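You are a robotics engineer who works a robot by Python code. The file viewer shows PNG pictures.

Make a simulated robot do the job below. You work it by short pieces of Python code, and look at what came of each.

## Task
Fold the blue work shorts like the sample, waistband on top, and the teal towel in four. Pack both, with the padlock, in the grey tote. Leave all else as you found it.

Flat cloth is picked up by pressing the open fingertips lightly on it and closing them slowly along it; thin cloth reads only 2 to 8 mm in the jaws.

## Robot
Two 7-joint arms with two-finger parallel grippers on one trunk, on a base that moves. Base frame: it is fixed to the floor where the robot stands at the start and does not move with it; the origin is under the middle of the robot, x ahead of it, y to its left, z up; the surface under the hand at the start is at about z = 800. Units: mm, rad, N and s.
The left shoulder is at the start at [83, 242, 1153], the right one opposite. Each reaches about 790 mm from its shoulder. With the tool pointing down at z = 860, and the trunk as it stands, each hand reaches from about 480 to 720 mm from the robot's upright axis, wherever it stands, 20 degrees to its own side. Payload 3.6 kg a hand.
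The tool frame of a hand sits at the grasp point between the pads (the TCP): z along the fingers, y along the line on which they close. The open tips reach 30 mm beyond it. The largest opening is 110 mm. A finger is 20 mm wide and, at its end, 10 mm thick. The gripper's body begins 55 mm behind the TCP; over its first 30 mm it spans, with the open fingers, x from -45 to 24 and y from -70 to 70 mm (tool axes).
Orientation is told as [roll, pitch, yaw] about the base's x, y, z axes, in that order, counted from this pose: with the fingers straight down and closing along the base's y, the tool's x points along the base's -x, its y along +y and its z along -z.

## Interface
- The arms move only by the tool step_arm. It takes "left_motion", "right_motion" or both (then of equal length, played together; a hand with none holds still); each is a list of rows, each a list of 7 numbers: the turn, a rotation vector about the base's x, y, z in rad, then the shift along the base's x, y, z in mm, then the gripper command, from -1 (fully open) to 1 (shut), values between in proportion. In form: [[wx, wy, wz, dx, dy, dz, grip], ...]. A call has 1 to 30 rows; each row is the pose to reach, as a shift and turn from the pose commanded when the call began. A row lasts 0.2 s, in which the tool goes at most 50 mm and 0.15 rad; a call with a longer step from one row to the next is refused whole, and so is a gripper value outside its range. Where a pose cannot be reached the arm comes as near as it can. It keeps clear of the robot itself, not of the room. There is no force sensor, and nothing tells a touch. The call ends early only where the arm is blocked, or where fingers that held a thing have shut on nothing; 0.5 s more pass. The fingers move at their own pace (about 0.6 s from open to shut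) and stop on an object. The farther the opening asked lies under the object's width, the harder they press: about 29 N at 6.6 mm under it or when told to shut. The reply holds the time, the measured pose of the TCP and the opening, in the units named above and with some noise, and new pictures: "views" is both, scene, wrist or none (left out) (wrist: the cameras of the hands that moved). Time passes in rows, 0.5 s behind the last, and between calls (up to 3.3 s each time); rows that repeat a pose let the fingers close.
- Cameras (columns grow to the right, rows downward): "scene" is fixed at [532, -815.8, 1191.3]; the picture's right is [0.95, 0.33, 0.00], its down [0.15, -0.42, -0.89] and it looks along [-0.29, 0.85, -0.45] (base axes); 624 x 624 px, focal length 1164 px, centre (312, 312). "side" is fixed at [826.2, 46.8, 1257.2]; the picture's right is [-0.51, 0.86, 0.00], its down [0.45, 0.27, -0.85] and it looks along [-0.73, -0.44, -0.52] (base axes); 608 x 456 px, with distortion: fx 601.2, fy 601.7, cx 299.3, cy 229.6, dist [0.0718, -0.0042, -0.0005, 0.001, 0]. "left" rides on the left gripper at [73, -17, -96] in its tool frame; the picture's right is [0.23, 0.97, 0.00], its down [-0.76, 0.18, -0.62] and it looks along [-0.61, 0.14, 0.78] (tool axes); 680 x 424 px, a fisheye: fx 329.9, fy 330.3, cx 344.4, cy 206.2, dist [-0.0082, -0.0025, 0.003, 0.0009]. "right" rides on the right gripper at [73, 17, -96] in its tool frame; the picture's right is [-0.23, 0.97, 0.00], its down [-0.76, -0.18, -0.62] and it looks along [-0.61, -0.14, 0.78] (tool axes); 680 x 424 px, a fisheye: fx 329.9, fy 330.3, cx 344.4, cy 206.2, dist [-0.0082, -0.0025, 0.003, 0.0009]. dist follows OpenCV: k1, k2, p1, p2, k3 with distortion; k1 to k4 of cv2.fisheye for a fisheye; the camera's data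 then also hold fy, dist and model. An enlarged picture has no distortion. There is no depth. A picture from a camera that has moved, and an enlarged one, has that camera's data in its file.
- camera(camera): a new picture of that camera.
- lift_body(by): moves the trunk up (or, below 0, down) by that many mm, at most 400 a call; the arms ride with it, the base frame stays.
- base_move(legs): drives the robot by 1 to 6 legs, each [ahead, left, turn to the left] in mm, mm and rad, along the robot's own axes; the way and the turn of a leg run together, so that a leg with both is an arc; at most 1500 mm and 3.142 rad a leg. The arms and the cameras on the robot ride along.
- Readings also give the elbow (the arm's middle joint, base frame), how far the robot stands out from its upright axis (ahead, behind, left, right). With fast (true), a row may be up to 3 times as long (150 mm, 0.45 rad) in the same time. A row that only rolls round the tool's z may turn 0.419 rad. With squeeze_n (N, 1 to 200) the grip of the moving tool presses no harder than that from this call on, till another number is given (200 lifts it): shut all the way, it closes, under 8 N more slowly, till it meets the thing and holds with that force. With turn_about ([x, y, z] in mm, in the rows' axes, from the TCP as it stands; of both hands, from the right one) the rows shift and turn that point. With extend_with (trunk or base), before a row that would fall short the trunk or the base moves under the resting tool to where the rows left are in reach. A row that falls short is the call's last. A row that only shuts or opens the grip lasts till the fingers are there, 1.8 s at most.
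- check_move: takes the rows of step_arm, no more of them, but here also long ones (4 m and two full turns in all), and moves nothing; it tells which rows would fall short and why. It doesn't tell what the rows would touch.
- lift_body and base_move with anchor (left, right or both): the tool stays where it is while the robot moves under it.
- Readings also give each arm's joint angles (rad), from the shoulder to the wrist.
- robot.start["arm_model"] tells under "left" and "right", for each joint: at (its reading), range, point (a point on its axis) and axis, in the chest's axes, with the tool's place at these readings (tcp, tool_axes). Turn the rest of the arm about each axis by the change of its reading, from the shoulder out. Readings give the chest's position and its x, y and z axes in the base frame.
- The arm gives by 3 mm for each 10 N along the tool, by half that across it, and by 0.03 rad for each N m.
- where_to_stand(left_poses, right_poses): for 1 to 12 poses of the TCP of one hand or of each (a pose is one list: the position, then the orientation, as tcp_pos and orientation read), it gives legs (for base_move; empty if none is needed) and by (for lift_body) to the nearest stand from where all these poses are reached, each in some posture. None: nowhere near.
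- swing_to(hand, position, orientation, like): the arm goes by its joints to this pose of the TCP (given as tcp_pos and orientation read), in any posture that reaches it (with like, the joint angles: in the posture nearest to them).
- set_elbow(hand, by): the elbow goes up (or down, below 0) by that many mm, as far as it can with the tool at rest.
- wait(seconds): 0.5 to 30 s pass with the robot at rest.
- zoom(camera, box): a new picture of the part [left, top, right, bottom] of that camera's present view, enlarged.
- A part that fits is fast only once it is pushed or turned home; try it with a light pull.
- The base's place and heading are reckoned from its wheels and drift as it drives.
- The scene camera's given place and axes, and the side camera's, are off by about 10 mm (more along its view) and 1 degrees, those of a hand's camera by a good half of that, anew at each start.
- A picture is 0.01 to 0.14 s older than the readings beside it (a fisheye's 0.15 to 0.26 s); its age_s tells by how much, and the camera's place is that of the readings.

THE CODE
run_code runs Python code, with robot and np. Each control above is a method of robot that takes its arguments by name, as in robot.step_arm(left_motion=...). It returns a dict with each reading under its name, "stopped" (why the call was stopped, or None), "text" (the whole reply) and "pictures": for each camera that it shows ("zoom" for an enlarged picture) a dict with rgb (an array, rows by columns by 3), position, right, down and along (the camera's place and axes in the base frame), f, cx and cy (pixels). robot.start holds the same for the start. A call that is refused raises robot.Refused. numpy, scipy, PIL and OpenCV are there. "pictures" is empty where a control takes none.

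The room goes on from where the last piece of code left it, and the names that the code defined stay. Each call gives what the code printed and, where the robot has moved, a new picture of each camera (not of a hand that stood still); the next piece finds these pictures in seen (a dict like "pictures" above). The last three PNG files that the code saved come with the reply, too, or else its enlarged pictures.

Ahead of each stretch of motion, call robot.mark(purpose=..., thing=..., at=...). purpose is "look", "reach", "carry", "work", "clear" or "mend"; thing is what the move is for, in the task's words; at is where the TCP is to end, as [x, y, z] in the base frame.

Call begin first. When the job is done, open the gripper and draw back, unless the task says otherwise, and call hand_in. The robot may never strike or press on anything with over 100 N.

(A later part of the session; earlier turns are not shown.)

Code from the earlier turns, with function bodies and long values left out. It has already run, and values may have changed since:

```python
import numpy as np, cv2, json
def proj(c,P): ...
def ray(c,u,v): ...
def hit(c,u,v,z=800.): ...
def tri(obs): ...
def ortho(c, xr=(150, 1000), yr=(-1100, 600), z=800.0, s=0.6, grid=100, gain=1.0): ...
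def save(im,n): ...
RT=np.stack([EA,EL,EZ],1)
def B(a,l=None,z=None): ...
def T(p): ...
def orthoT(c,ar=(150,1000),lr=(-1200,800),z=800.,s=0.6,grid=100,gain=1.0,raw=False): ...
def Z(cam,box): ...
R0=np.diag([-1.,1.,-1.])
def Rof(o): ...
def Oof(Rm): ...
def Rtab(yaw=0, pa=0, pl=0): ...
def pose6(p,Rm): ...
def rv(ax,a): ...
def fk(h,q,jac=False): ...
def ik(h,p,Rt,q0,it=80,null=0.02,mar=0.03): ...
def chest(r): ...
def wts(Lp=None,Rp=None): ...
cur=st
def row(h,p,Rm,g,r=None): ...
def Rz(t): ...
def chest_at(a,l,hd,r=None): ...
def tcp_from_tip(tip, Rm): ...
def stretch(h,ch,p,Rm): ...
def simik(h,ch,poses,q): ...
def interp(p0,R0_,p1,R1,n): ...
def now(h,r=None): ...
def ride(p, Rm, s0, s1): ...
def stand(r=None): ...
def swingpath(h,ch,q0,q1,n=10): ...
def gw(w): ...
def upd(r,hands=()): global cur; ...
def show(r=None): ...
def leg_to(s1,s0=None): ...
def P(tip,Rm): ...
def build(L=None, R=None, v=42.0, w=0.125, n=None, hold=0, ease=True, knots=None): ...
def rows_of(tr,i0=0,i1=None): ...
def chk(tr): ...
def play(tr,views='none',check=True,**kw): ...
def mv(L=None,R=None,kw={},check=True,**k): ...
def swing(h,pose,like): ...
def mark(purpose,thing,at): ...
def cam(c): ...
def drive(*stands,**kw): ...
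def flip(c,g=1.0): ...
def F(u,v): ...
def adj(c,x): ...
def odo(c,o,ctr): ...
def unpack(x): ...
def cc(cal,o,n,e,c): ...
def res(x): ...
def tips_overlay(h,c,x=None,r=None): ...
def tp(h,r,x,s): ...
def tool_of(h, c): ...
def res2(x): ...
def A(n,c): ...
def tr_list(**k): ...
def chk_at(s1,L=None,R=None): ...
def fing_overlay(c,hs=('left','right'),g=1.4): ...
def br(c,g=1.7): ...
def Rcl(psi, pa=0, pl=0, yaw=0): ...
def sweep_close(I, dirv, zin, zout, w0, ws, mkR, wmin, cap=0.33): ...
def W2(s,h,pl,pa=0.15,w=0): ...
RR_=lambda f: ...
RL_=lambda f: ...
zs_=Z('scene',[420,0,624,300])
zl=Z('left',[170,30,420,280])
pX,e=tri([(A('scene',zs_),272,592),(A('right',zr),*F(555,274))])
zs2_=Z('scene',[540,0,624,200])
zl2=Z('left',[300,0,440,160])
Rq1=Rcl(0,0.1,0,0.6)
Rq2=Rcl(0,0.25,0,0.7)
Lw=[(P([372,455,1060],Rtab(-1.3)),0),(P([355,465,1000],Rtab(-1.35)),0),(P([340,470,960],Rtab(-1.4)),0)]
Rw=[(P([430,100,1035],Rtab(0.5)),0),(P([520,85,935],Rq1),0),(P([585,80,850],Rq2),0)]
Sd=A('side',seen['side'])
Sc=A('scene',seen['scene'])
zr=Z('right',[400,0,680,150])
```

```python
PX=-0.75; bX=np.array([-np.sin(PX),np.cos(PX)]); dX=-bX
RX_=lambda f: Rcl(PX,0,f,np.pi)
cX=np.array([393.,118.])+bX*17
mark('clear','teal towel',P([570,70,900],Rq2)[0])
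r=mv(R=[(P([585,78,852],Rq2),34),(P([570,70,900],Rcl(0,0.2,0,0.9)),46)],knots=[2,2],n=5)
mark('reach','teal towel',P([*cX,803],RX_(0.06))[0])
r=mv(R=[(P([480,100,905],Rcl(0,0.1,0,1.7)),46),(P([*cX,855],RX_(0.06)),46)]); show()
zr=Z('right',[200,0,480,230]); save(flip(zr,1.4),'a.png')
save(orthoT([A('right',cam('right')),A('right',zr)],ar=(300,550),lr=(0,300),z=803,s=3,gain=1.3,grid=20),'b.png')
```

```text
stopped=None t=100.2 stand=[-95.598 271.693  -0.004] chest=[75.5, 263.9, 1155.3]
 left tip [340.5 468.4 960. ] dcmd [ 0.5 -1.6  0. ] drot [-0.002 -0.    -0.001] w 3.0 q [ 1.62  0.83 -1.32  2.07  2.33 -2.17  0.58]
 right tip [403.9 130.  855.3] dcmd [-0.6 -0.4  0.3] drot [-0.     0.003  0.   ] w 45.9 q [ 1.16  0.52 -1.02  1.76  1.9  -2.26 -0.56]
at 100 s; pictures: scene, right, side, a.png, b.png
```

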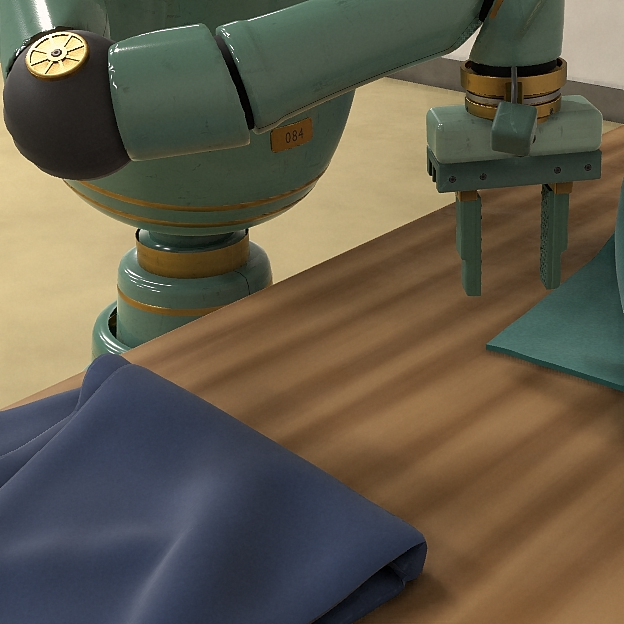

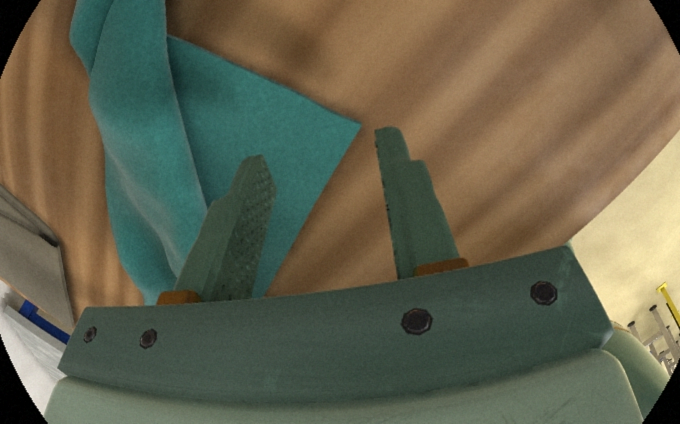

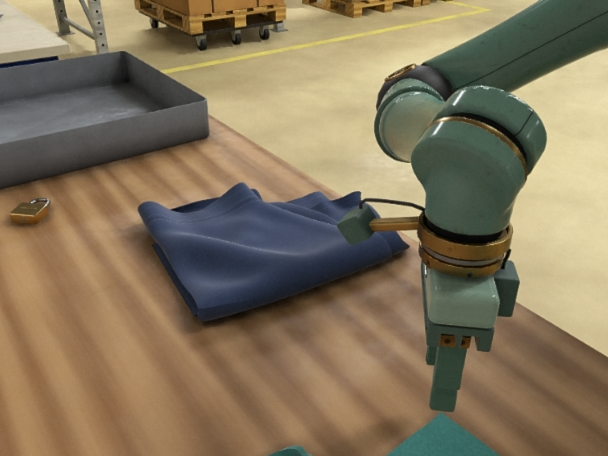

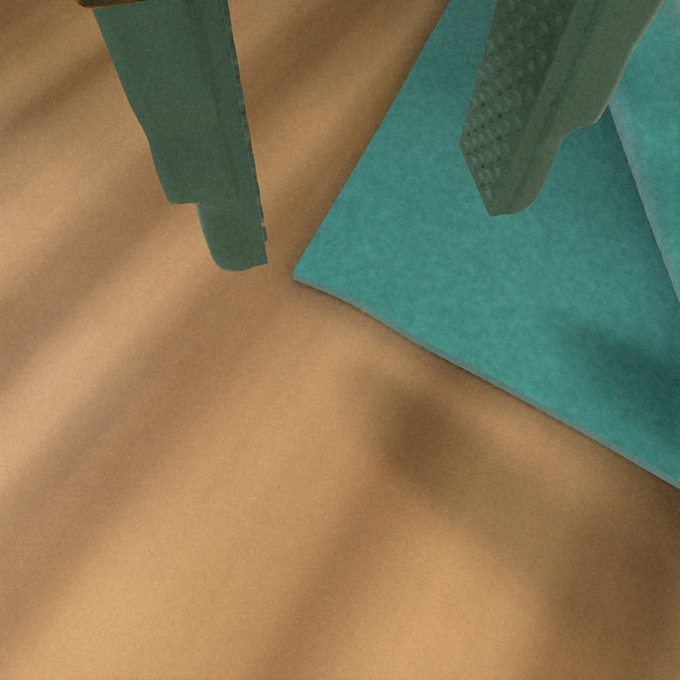

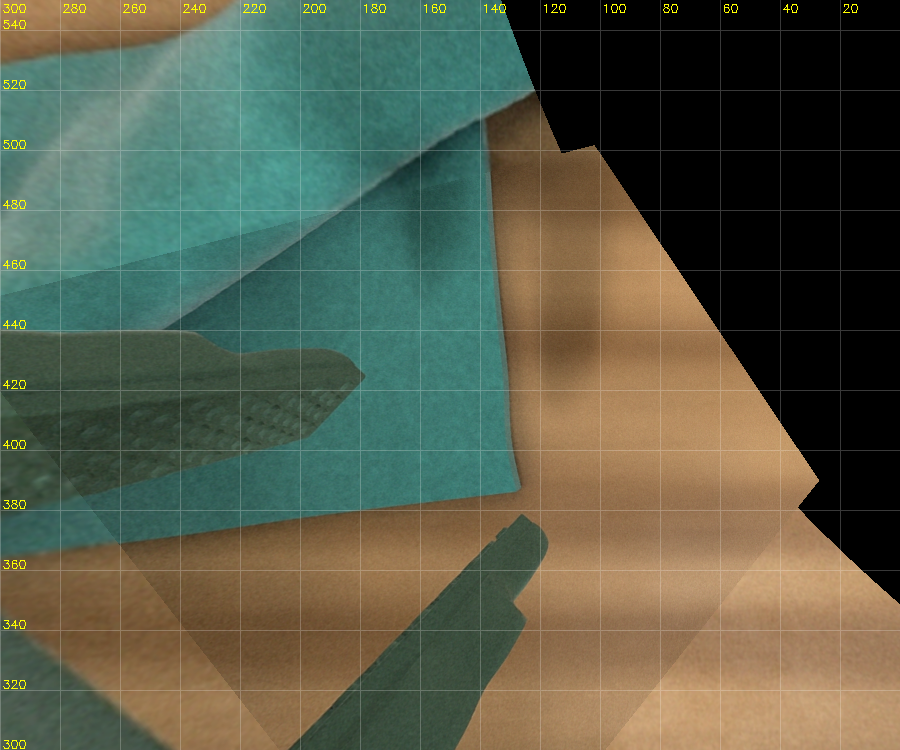

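```python
PX=-0.69; bX=np.array([-np.sin(PX),np.cos(PX)]); dX=-bX
cX=np.array([387.,127.])+bX*16
r=mv(R=[(P([*cX,803],RX_(0.07)),46)],v=16); show()
zr=Z('right',[230,40,460,230]); save(flip(zr,1.4),'a.png')
p,Rm=now('right'); zc=T(p+30*Rm[:,2])[2]; print(zc)
if 803.5<zc<809:
    zo=zc-2.0-2.5
    r=play(tr_list(right=sweep_close(cX-dX*23,dX,zo+4,zo,46,[40,34,27,20,13,6,0,0],RX_,5,cap=0.25))); show()
    zr=Z('right',[230,40,460,230]); save(flip(zr,1.4),'b.png')
    zs_=Z('scene',[440,260,600,400]); save(br(zs_,1.6),'c.png')
```

```text
stopped=None t=101.6 stand=[-95.598 271.693  -0.004] chest=[75.4, 264.0, 1155.0]
 left tip [340.3 468.4 960.2] dcmd [ 0.2 -1.5  0.2] drot [-0.002 -0.002 -0.001] w 3.0 q [ 1.62  0.83 -1.32  2.07  2.33 -2.17  0.58]
 right tip [396.9 138.6 804.5] dcmd [-0.3 -0.6  1.5] drot [-0.006 -0.001 -0.003] w 45.9 q [ 1.01  0.48 -0.98  1.73  1.71 -2.18 -0.71]
804.4655557621741
stopped=None t=108.2 stand=[-95.69  271.653  -0.004] chest=[74.6, 264.1, 1155.1]
 left tip [339.7 468.3 960.5] dcmd [-0.4 -1.7  0.5] drot [-0.002 -0.002 -0.001] w 3.0 q [ 1.62  0.83 -1.32  2.07  2.33 -2.17  0.58]
 right tip [408.4 152.7 805.3] dcmd [-1.8 -2.4  3.5] drot [-0.005  0.004  0.001] w 5.7 q [ 0.91  0.5  -0.88  1.79  1.53 -1.99 -0.87]
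at 108 s; pictures: scene, right, side, a.png, b.png, c.png
```

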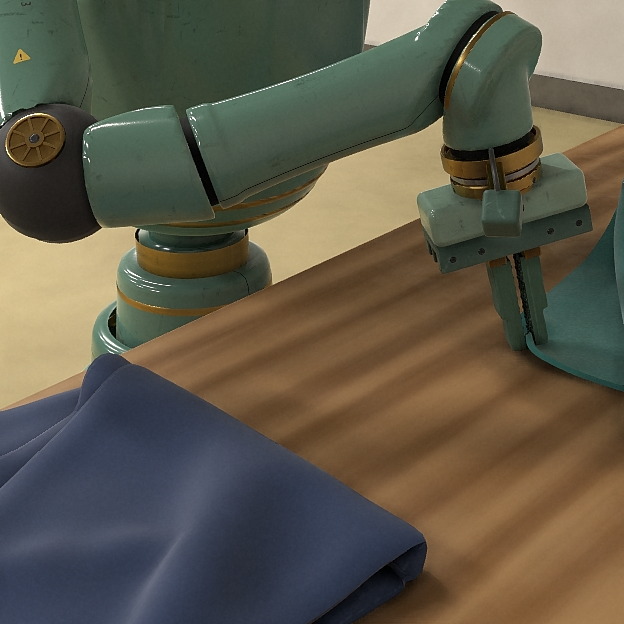

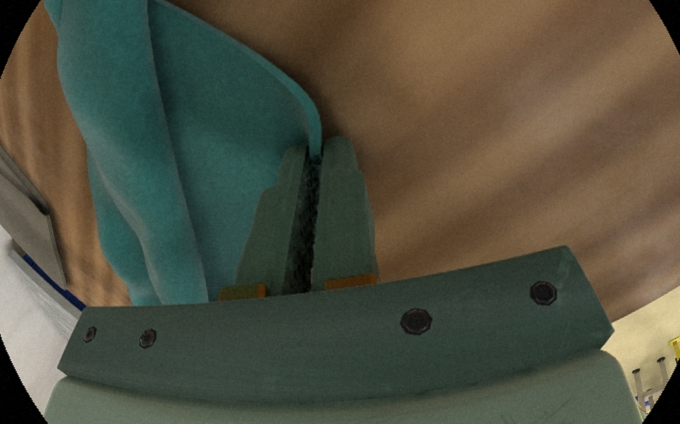

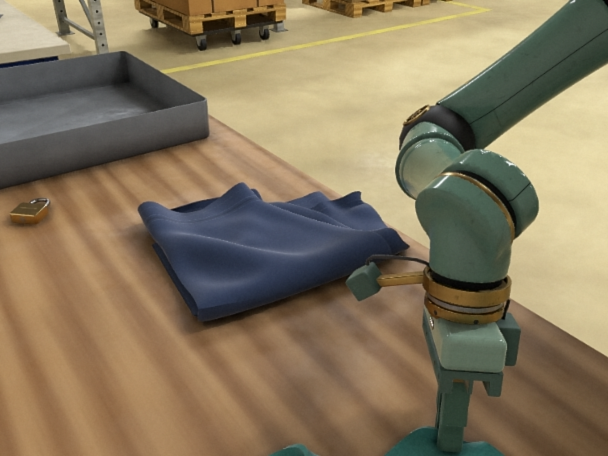

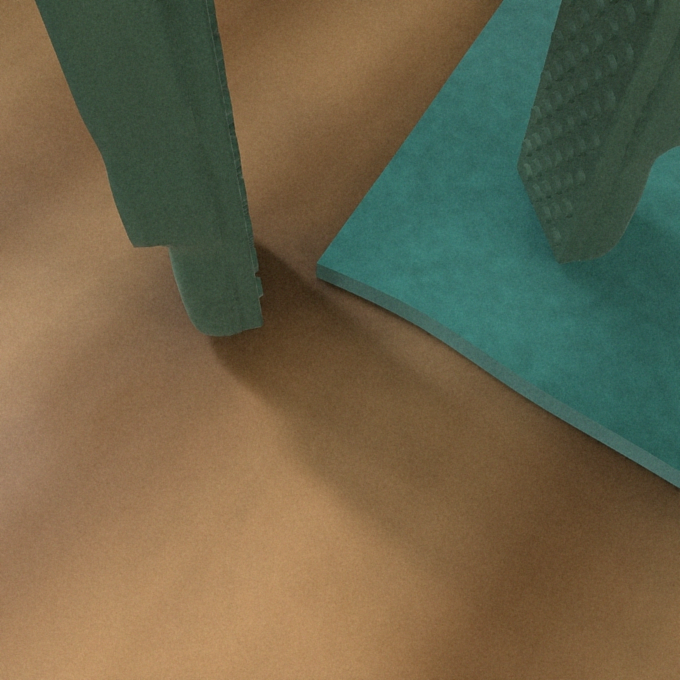

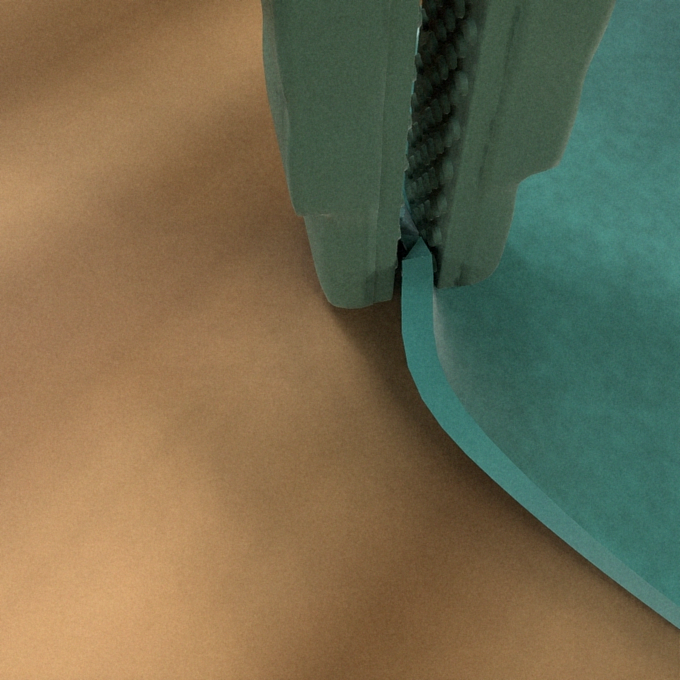

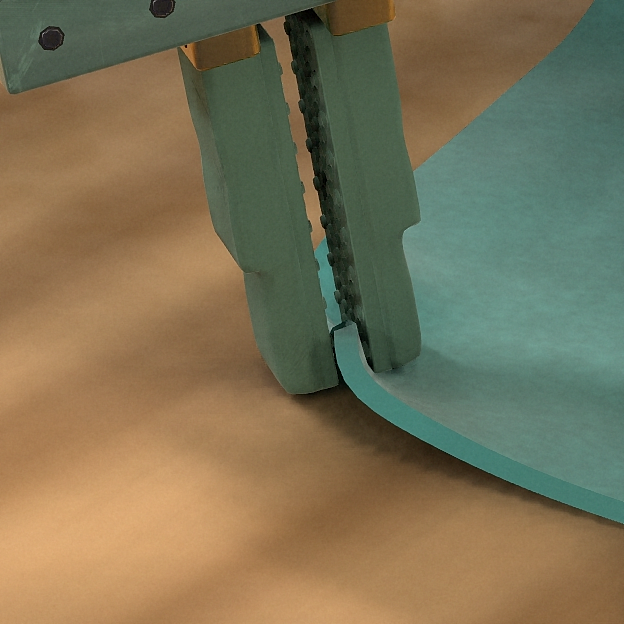

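```python
mark('work','teal towel',P([385,40,1115],Rtab(1.57))[0])
Lw=[(P([350,468,985],Rtab(-0.8)),0),(P([370,460,1055],Rtab(0.2)),0),(P([385,455,1115],Rtab(1.15)),0)]
Rw=[(P([400,135,880],Rcl(PX,0,0.15,np.pi-0.15)),0),(P([390,85,1010],Rtab(1.9)),0),(P([385,45,1115],Rtab(1.57)),0)]
for h,w_ in (('left',Lw),('right',Rw)):
    for q,e,er,el in simik(h,chest(cur),[x[0] for x in w_],cur[h+'_joint angles']): print(h,q,round(e,1),el.round())
r=mv(L=Lw,R=Rw,v=35,w=0.14); show()
```

```text
left [ 1.795  0.824 -1.451  2.008  2.38  -2.096  1.109] 0.0 [ 218.  723. 1166.]
left [ 2.137  0.745 -1.673  1.85   2.564 -2.024  1.98 ] 0.0 [ 217.  704. 1243.]
left [ 2.424  0.635 -1.915  1.68   2.744 -1.955  2.75 ] 0.0 [ 200.  676. 1311.]
right [ 1.139  0.556 -0.953  1.853  1.901 -2.239 -0.458] 0.0 [ 220. -115. 1007.]
right [ 1.67   0.687 -1.215  1.806  2.497 -2.407  0.121] 0.0 [ 241. -147. 1142.]
right [ 2.058  0.763 -1.406  1.692  2.811 -2.465  0.381] 0.0 [ 215. -165. 1231.]
stopped=None t=112.7 stand=[-95.598 271.693  -0.004] chest=[75.6, 263.6, 1154.8]
 left tip [ 385.   453.  1114.7] dcmd [ 0.  -2.2 -0.3] drot [ 0.005 -0.     0.003] w 3.0 q [ 2.43  0.63 -1.91  1.69  2.74 -1.96  2.77]
 right tip [ 385.    43.5 1115.6] dcmd [ 0.1 -1.6  0.6] drot [0.002 0.005 0.   ] w 2.7 q [ 2.13  0.77 -1.5   1.69  2.79 -2.38  0.3 ]
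at 113 s; pictures: scene, right, left, side
```

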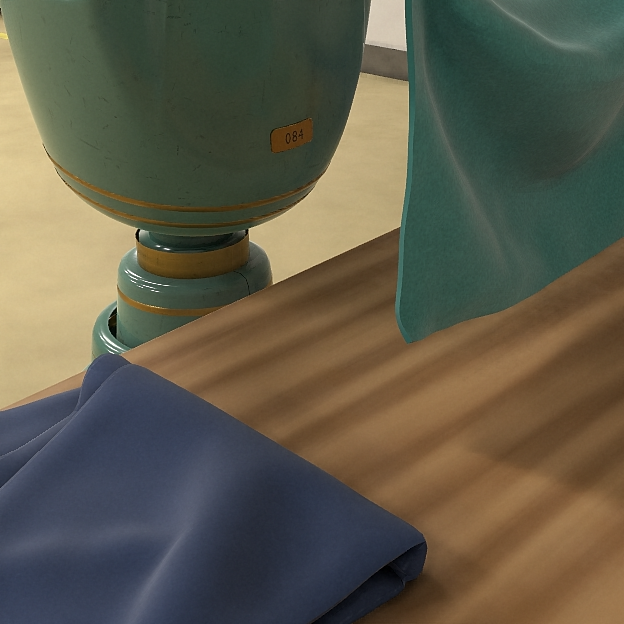

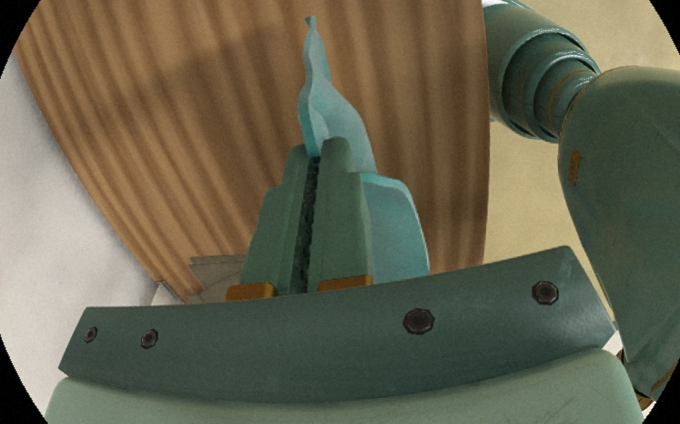

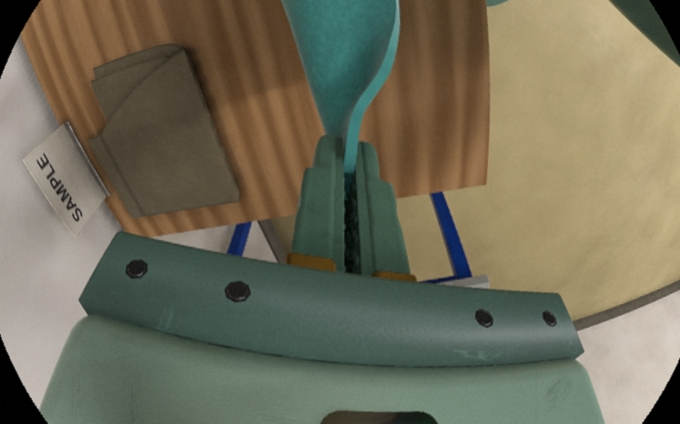

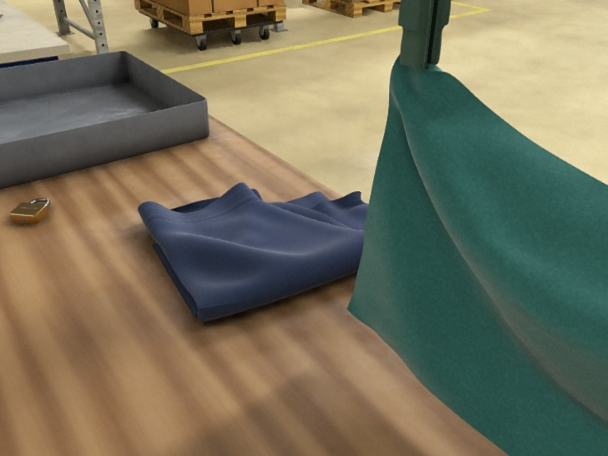

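```python
zr=Z('right',[260,100,380,220]); save(flip(zr,1.5),'a.png')
zs_=Z('side',[370,20,490,130]); save(br(zs_,1.7),'b.png')
zl=Z('left',[240,0,460,200]); 
Sd=A('side',seen['side']); Sc=A('scene',seen['scene']); Rr=A('right',seen['right'])
p,e=tri([(Sd,348,310),(Sc,410,343),(Rr,310,16)]); print('low right',T(p).round(),e)
def onplane(c,u,v,a0):
    D=T(ray(c,u,v)); o=T(c['position']); return (o+D*(a0-o[0])/D[0]).round()
print('top edge',[onplane(Sd,u,v,a0) for u,v in [(445,72),(500,118),(550,152),(606,183)] for a0 in (385,360)])
print('bottom',[onplane(Sc,u,v,385) for u,v in [(410,343),(500,308),(560,280),(622,238)]])
zl=Z('left',[200,0,500,60]); save(flip(zl,1.4),'c.png')
```

```text
low right [405.   2. 848.] [1.134169776040635, 1.5992711652381557, 2.097260902785719]
top edge [array([ 385.,   69., 1111.]), array([ 360.,   48., 1101.]), array([ 385.,  123., 1092.]), array([ 360.,  105., 1081.]), array([ 385.,  164., 1082.]), array([ 360.,  150., 1070.]), array([ 385.,  204., 1076.]), array([ 360.,  193., 1063.])]
bottom [array([385.,  26., 831.]), array([385., 137., 817.]), array([385., 224., 811.]), array([385., 324., 817.])]
at 115 s; pictures: a.png, b.png, c.png
```

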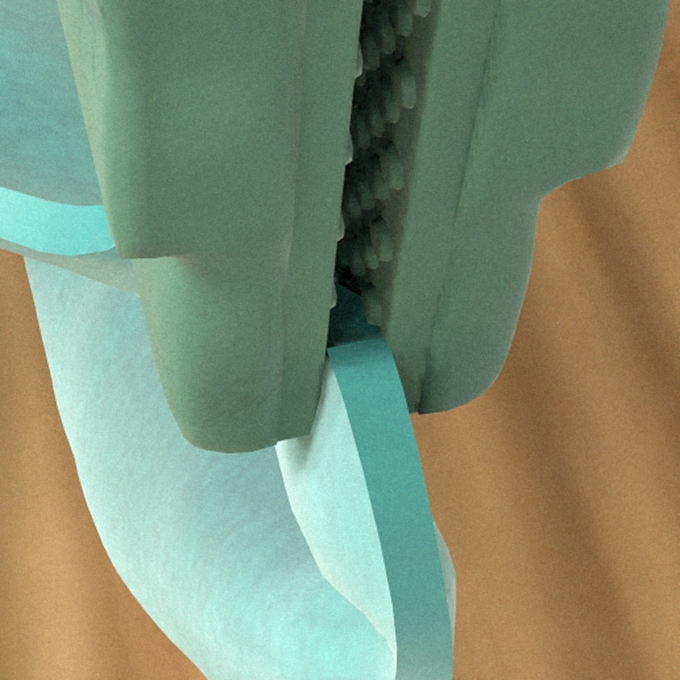

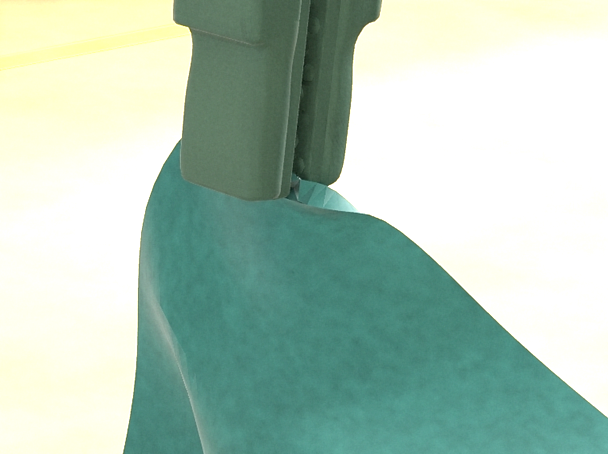

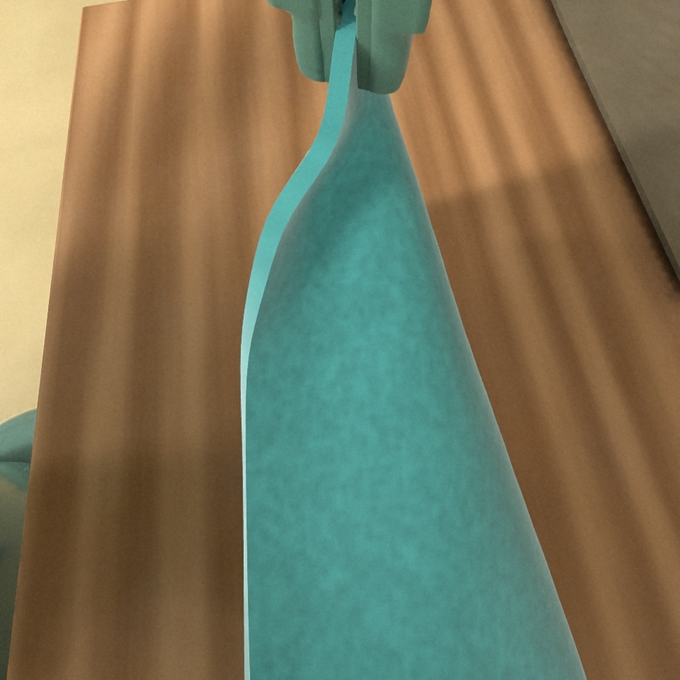

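```python
def TW(a,h,lean,lr=(468,30),yl=1.25): return (P([a,lr[0],799+h],Rcl(0,lean,0,yl)),0),(P([a,lr[1],803+h],Rcl(0,lean,0,1.57)),0)
pts=[TW(392,312,0,(466,32)),TW(425,284,0),TW(472,244,0.02),TW(522,194,0.05),TW(576,136,0.1)]
mark('work','teal towel',pts[-1][1][0][0])
r=mv(L=[p[0] for p in pts],R=[p[1] for p in pts],v=22); show()
```

```text
stopped=None t=118.2 stand=[-95.69  271.653  -0.004] chest=[75.7, 263.6, 1154.8]
 left tip [575.9 465.5 935. ] dcmd [ 0.2 -2.5  0. ] drot [-0.001  0.009  0.001] w 3.0 q [ 1.87  0.31 -1.86  0.85  2.27 -1.65  2.26]
 right tip [575.8  29.2 939.6] dcmd [-0.  -0.8  0.6] drot [ 0.002  0.004 -0.003] w 2.7 q [ 1.63  0.39 -1.24  0.86  1.92 -1.99 -0.48]
at 118 s; pictures: scene, right, left, side
```

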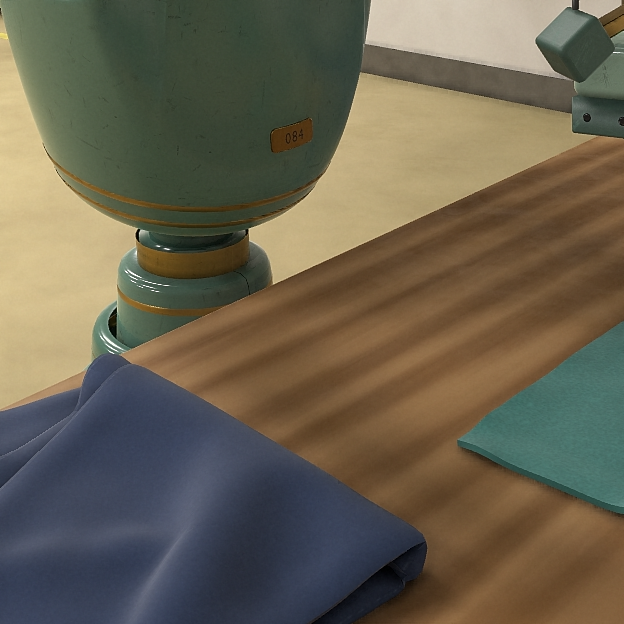

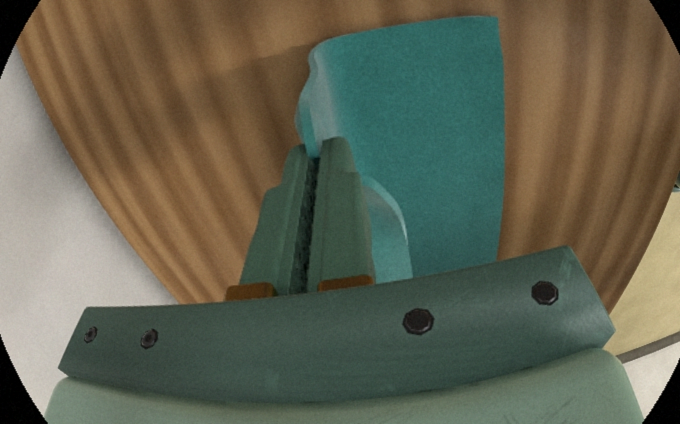

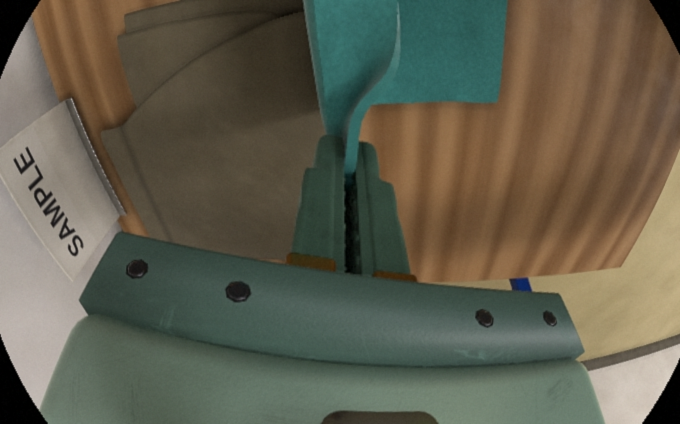

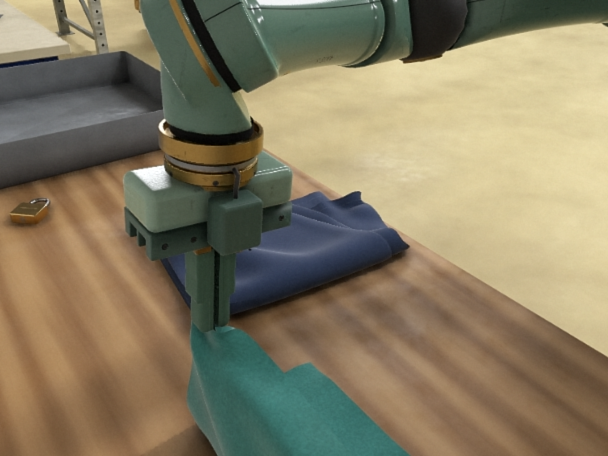

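```python
Rr=A('right',seen['right']); Ll=A('left',seen['left']); Sd=A('side',seen['side']); Sc=A('scene',seen['scene'])
print('R corner',T(hit(Rr,497,16,804)).round(),T(hit(Sd,309,363,798)).round(),T(hit(Sc,458,439,798)).round(),'L corner',T(hit(Ll,499,102,800)).round())
print('edge',[T(hit(Rr,u,v,804)).round() for u,v in [(503,130),(499,250)]],T(hit(Ll,507,0,800)).round())
zl=Z('left',[260,0,560,130]); zr=Z('right',[280,0,540,280])
save(flip(zl,1.3),'a.png'); save(flip(zr,1.3),'b.png')
```

```text
R corner [458.   2. 804.] [453.  -3. 798.] [452.  -9. 798.] L corner [458. 493. 800.]
edge [array([456., 100., 804.]), array([451., 252., 804.])] [458. 405. 800.]
at 119 s; pictures: a.png, b.png
```

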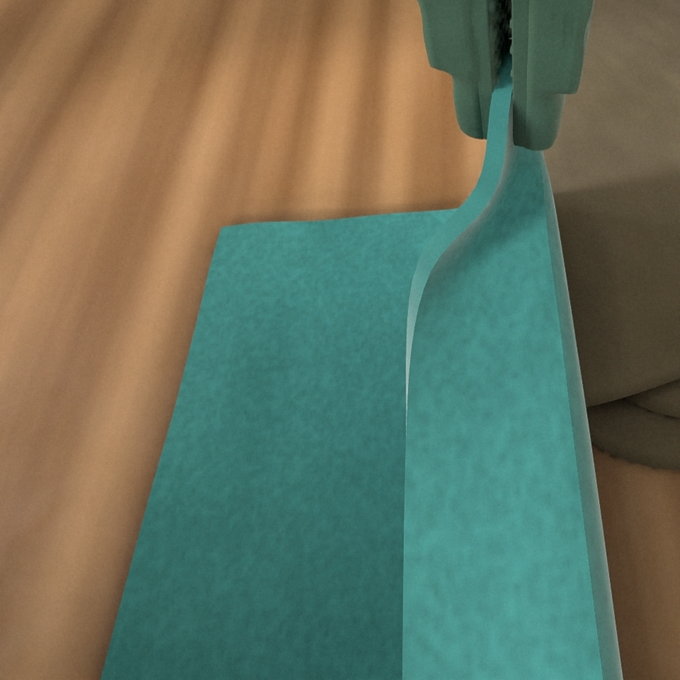

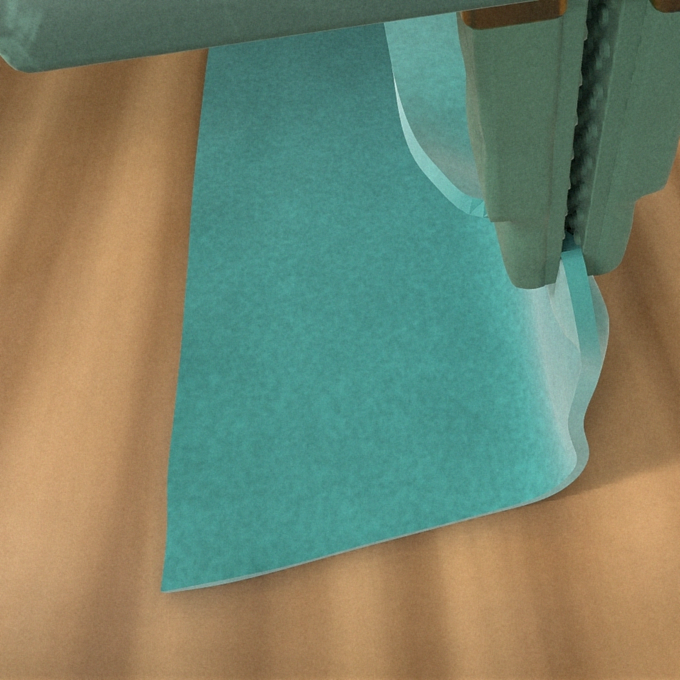

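```python
lr=(471,26)
pts=[TW(546,125,0.3,lr),TW(510,88,0.55,lr),TW(490,48,0.75,lr),TW(484,22,0.85,lr)]
mark('work','teal towel',pts[-1][1][0][0])
r=mv(L=[p[0] for p in pts],R=[p[1] for p in pts],v=20,w=0.1); show()
zs_=Z('side',[200,280,460,456]); save(br(zs_,1.6),'a.png')
zc_=Z('scene',[400,280,624,520]); save(br(zc_,1.6),'b.png')
```

```text
stopped=None t=121.1 stand=[-95.598 271.693  -0.004] chest=[75.3, 264.0, 1155.2]
 left tip [483.3 469.  821.8] dcmd [-0.6 -2.   0.9] drot [-0.002  0.002 -0.   ] w 3.0 q [ 1.1   0.81 -1.39  1.96  0.61 -1.4   3.01]
 right tip [483.7  25.6 825.9] dcmd [-0.3 -0.5  0.9] drot [-0.002 -0.     0.003] w 2.7 q [ 1.03  0.93 -1.29  1.97  0.61 -1.27  0.06]
at 121 s; pictures: scene, right, left, side, a.png, b.png
```

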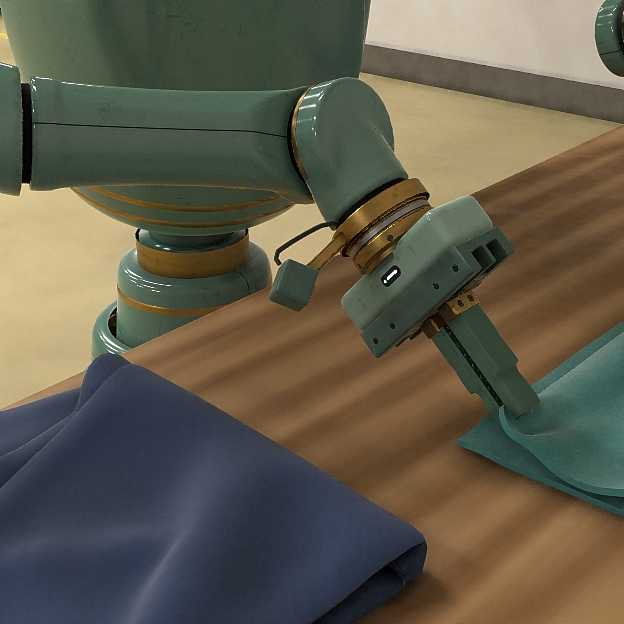

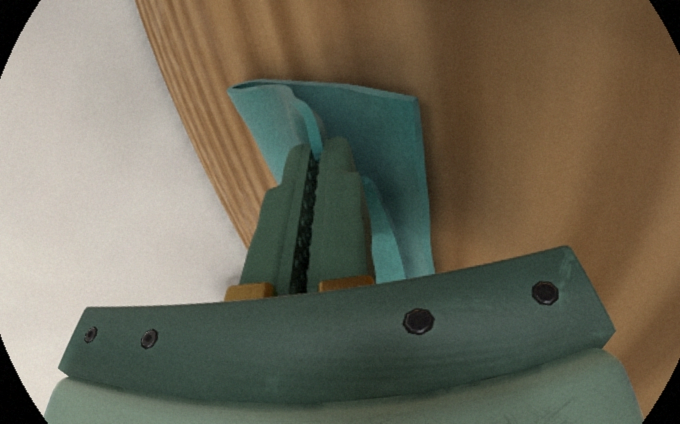

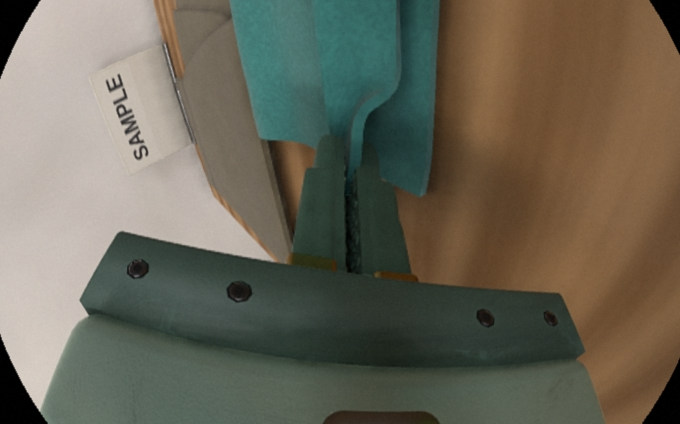

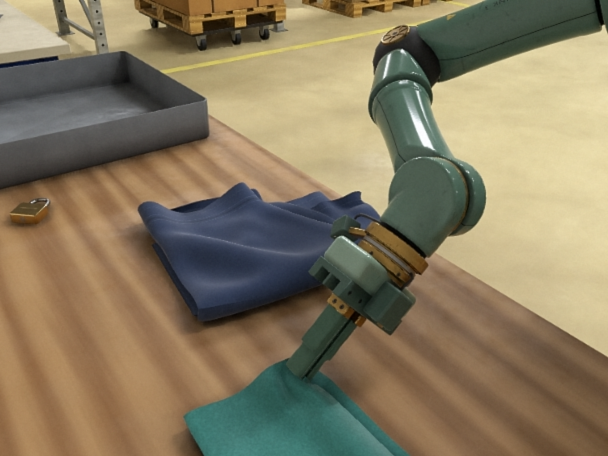

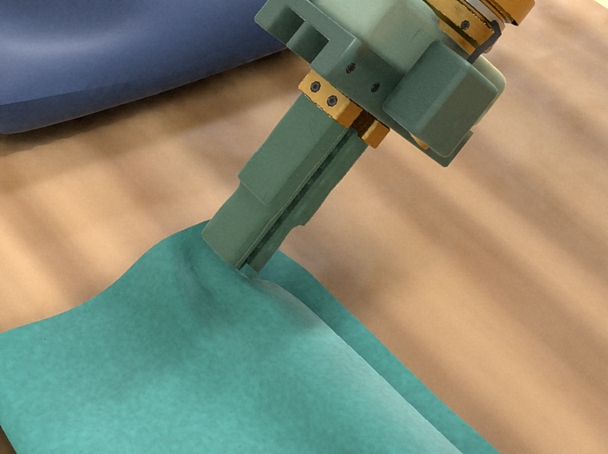

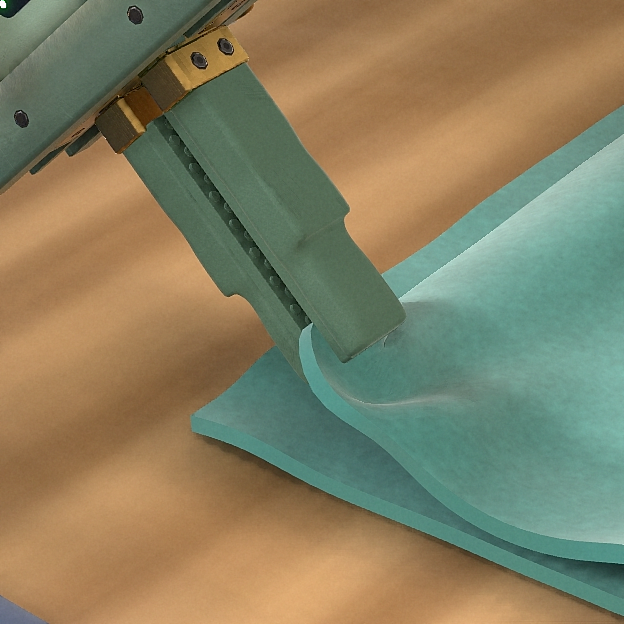

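```python
def TW2(a,h,lean,w,lr=(471,26),yl=1.25,yr=1.57): return (P([a,lr[0],799+h],Rcl(0,lean,0,yl)),w),(P([a,lr[1],803+h],Rcl(0,lean,0,yr)),w)
p=TW2(477,21,0.85,0); r=mv(L=[p[0]],R=[p[1]],n=2)
pts=[TW2(477,24,0.85,16),TW2(450,34,0.85,20),TW2(432,70,0.7,30,yl=1.0,yr=1.4),TW2(430,120,0.4,40,yl=0.6,yr=1.2)]
mark('clear','teal towel',pts[-1][1][0][0])
r=mv(L=[p[0] for p in pts],R=[p[1] for p in pts],knots=[2,2,2.5,4],n=11); show()
Lq=cam('left'); Rq_=cam('right')
zl=Z('left',[150,0,550,220]); zr=Z('right',[150,0,550,280])
save(orthoT([A('left',zl),A('left',Lq)],ar=(350,700),lr=(-80,600),z=806,s=1.5,gain=1.3,grid=50),'a.png')
save(orthoT([A('right',zr),A('right',Rq_)],ar=(350,700),lr=(-80,600),z=810,s=1.5,gain=1.3,grid=50),'b.png')
```

```text
stopped=None t=125.3 stand=[-95.598 271.693  -0.004] chest=[75.6, 263.8, 1155.2]
 left tip [430.  469.7 918.7] dcmd [-0.  -1.2 -0.3] drot [-0.001 -0.002 -0.001] w 38.7 q [ 1.25  0.78 -1.07  2.05  1.64 -2.05  2.37]
 right tip [430.3  25.1 923.1] dcmd [ 0.1 -1.   0.1] drot [ 0.002 -0.005  0.006] w 40.5 q [ 1.33  0.94 -1.15  2.06  1.64 -1.86  0.4 ]
at 125 s; pictures: scene, right, left, side, a.png, b.png
```

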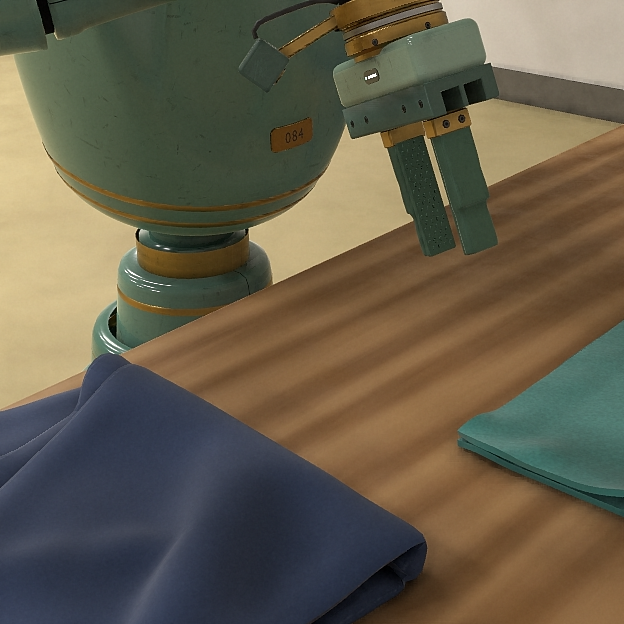

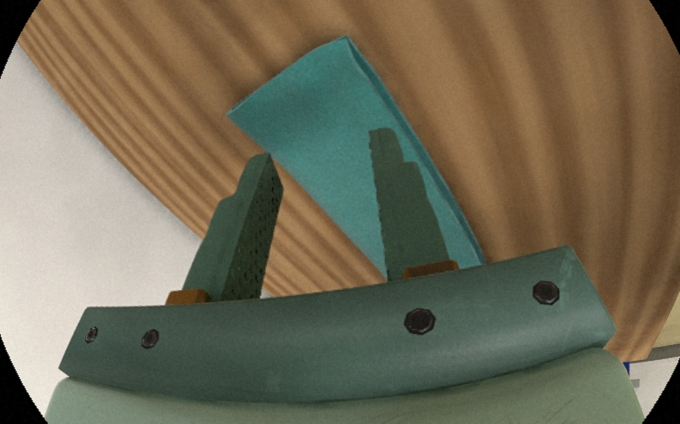

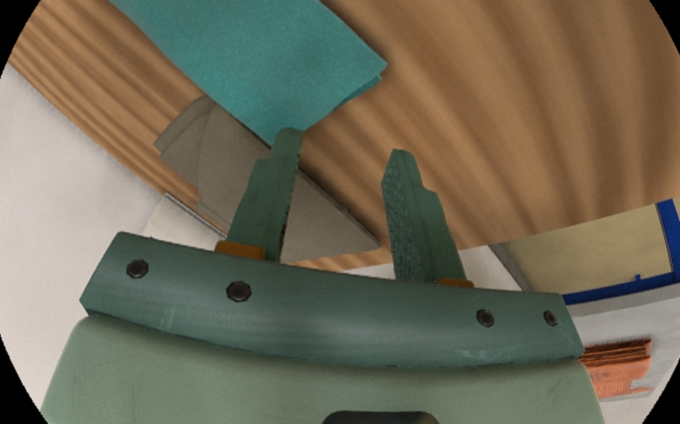

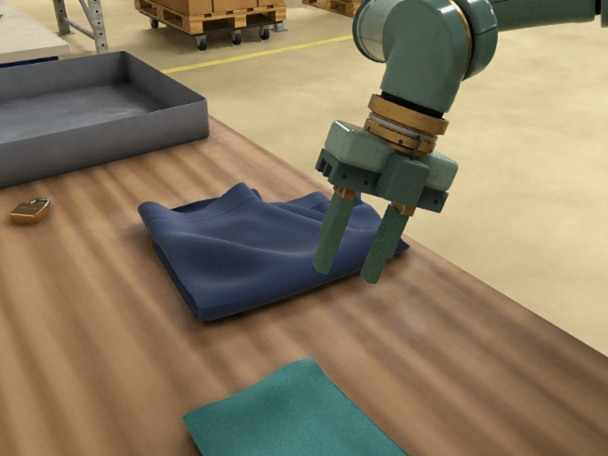

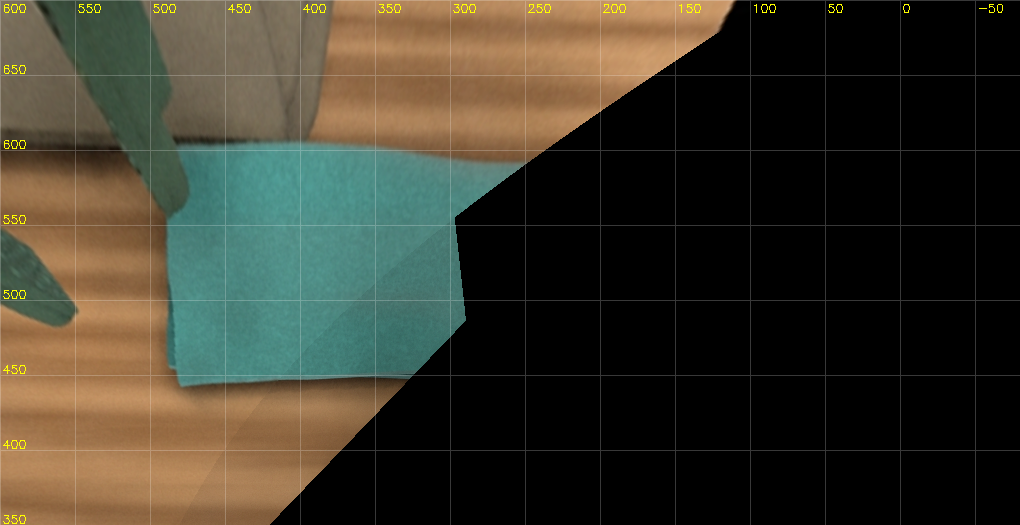

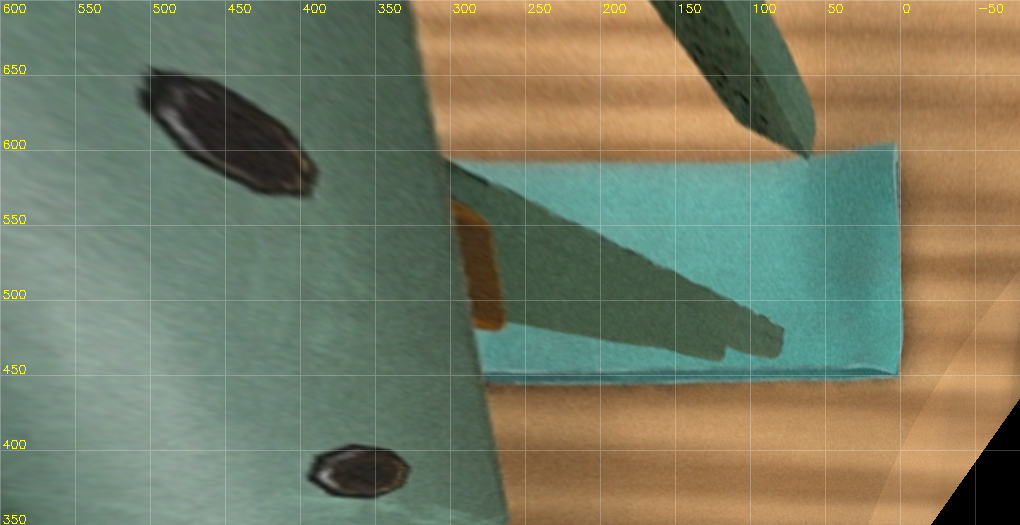

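```python
def Rf(psi,pa=0,pl=0,yaw=0):
    return RT@Rz(psi)@rv([1,0,0],pl)@rv([0,1,0],-pa)@Rz(yaw)@R0
s1=(-25,-50,0.0)
PA=0.22
test=[P([518,471,860],Rf(0,PA,-0.1)),P([518,450,803],Rf(0,PA,-0.3)),P([518,250,990],Rf(0,PA,0.3)),P([518,22,825],Rf(0,PA,0.85))]
c_=chk_at(s1,L=test,R=[P([420,-430,965],Rtab(0.3))]*4); print(c_)
if 'every row' in c_:
    mark('reach','teal towel',test[1][0])
    r=drive(s1); show()
    r=mv(L=[(P([512,400,900],Rf(0,0.25,-0.05,0.15)),50),(P([518,471,852],Rf(0,PA,-0.11)),50)],R=[(P([450,-390,950],Rtab(0.6,0.1)),60),(P([420,-440,965],Rtab(0.2)),60)]); show()
```

```text
every row is in reach
stopped=None t=128.0 stand=[-32.246 -56.092  -0.002] chest=[9.3, -65.3, 1155.5]
 left tip [498.3 141.9 918.6] dcmd [0. 0. 0.] drot [0. 0. 0.] w 38.7 q [ 1.25  0.78 -1.07  2.05  1.64 -2.05  2.37]
 right tip [ 498.8 -303.   922.9] dcmd [0. 0. 0.] drot [0. 0. 0.] w 40.5 q [ 1.33  0.94 -1.15  2.05  1.65 -1.87  0.41]
stopped=None t=131.3 stand=[-32.286 -56.     -0.002] chest=[9.2, -65.3, 1155.5]
 left tip [518.7 470.4 852.2] dcmd [ 0.7 -0.6  0.2] drot [-0.    -0.001 -0.002] w 48.9 q [ 1.01  1.12 -0.73  1.22  1.86 -1.67  0.48]
 right tip [ 419.9 -440.1  965.2] dcmd [-0.  -0.   0.2] drot [-0.003  0.004  0.002] w 60.3 q [ 1.59  1.26 -1.27  1.91  2.32 -2.14  1.18]
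at 131 s; pictures: scene, right, left, side
```

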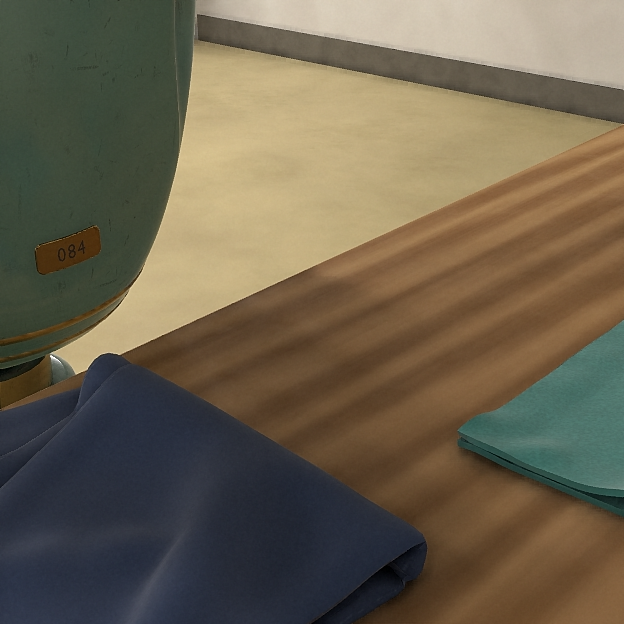

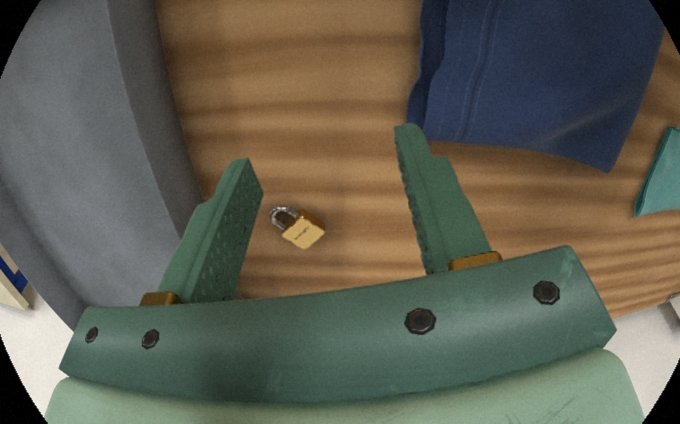

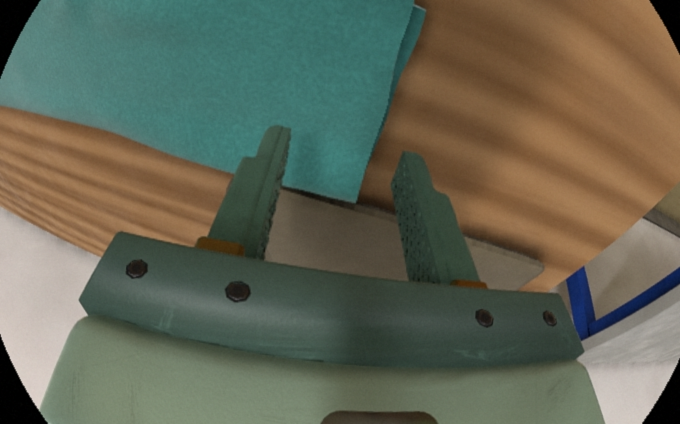

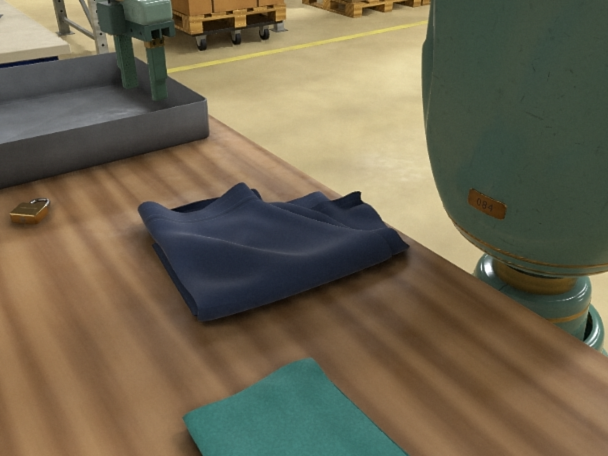

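```python
Ll=A('left',seen['left']); Rr=A('right',seen['right']); Rpad=seen['right']
pe=[T(hit(Ll,u,v,z)).round(1) for u,v,z in [(426,9,801),(414,5,805),(390,100,805),(356,203,812)]]; print(pe)
print('right end',[T(hit(Rr,u,v,z)).round(1) for u,v,z in [(670,128,808),(635,215,812)]])
padz=Z('right',[255,185,345,265]); save(flip(padz,1.3),'c.png')
le=pe[2][1]; print(le)
```

```text
[array([458.4, 487.7, 801. ]), array([457.5, 481.3, 805. ]), array([512. , 486.4, 805. ]), array([593.7, 489. , 812. ])]
right end [array([446.4, -11.1, 808. ]), array([589.2,  -6.8, 812. ])]
486.4
at 131 s; pictures: c.png
```

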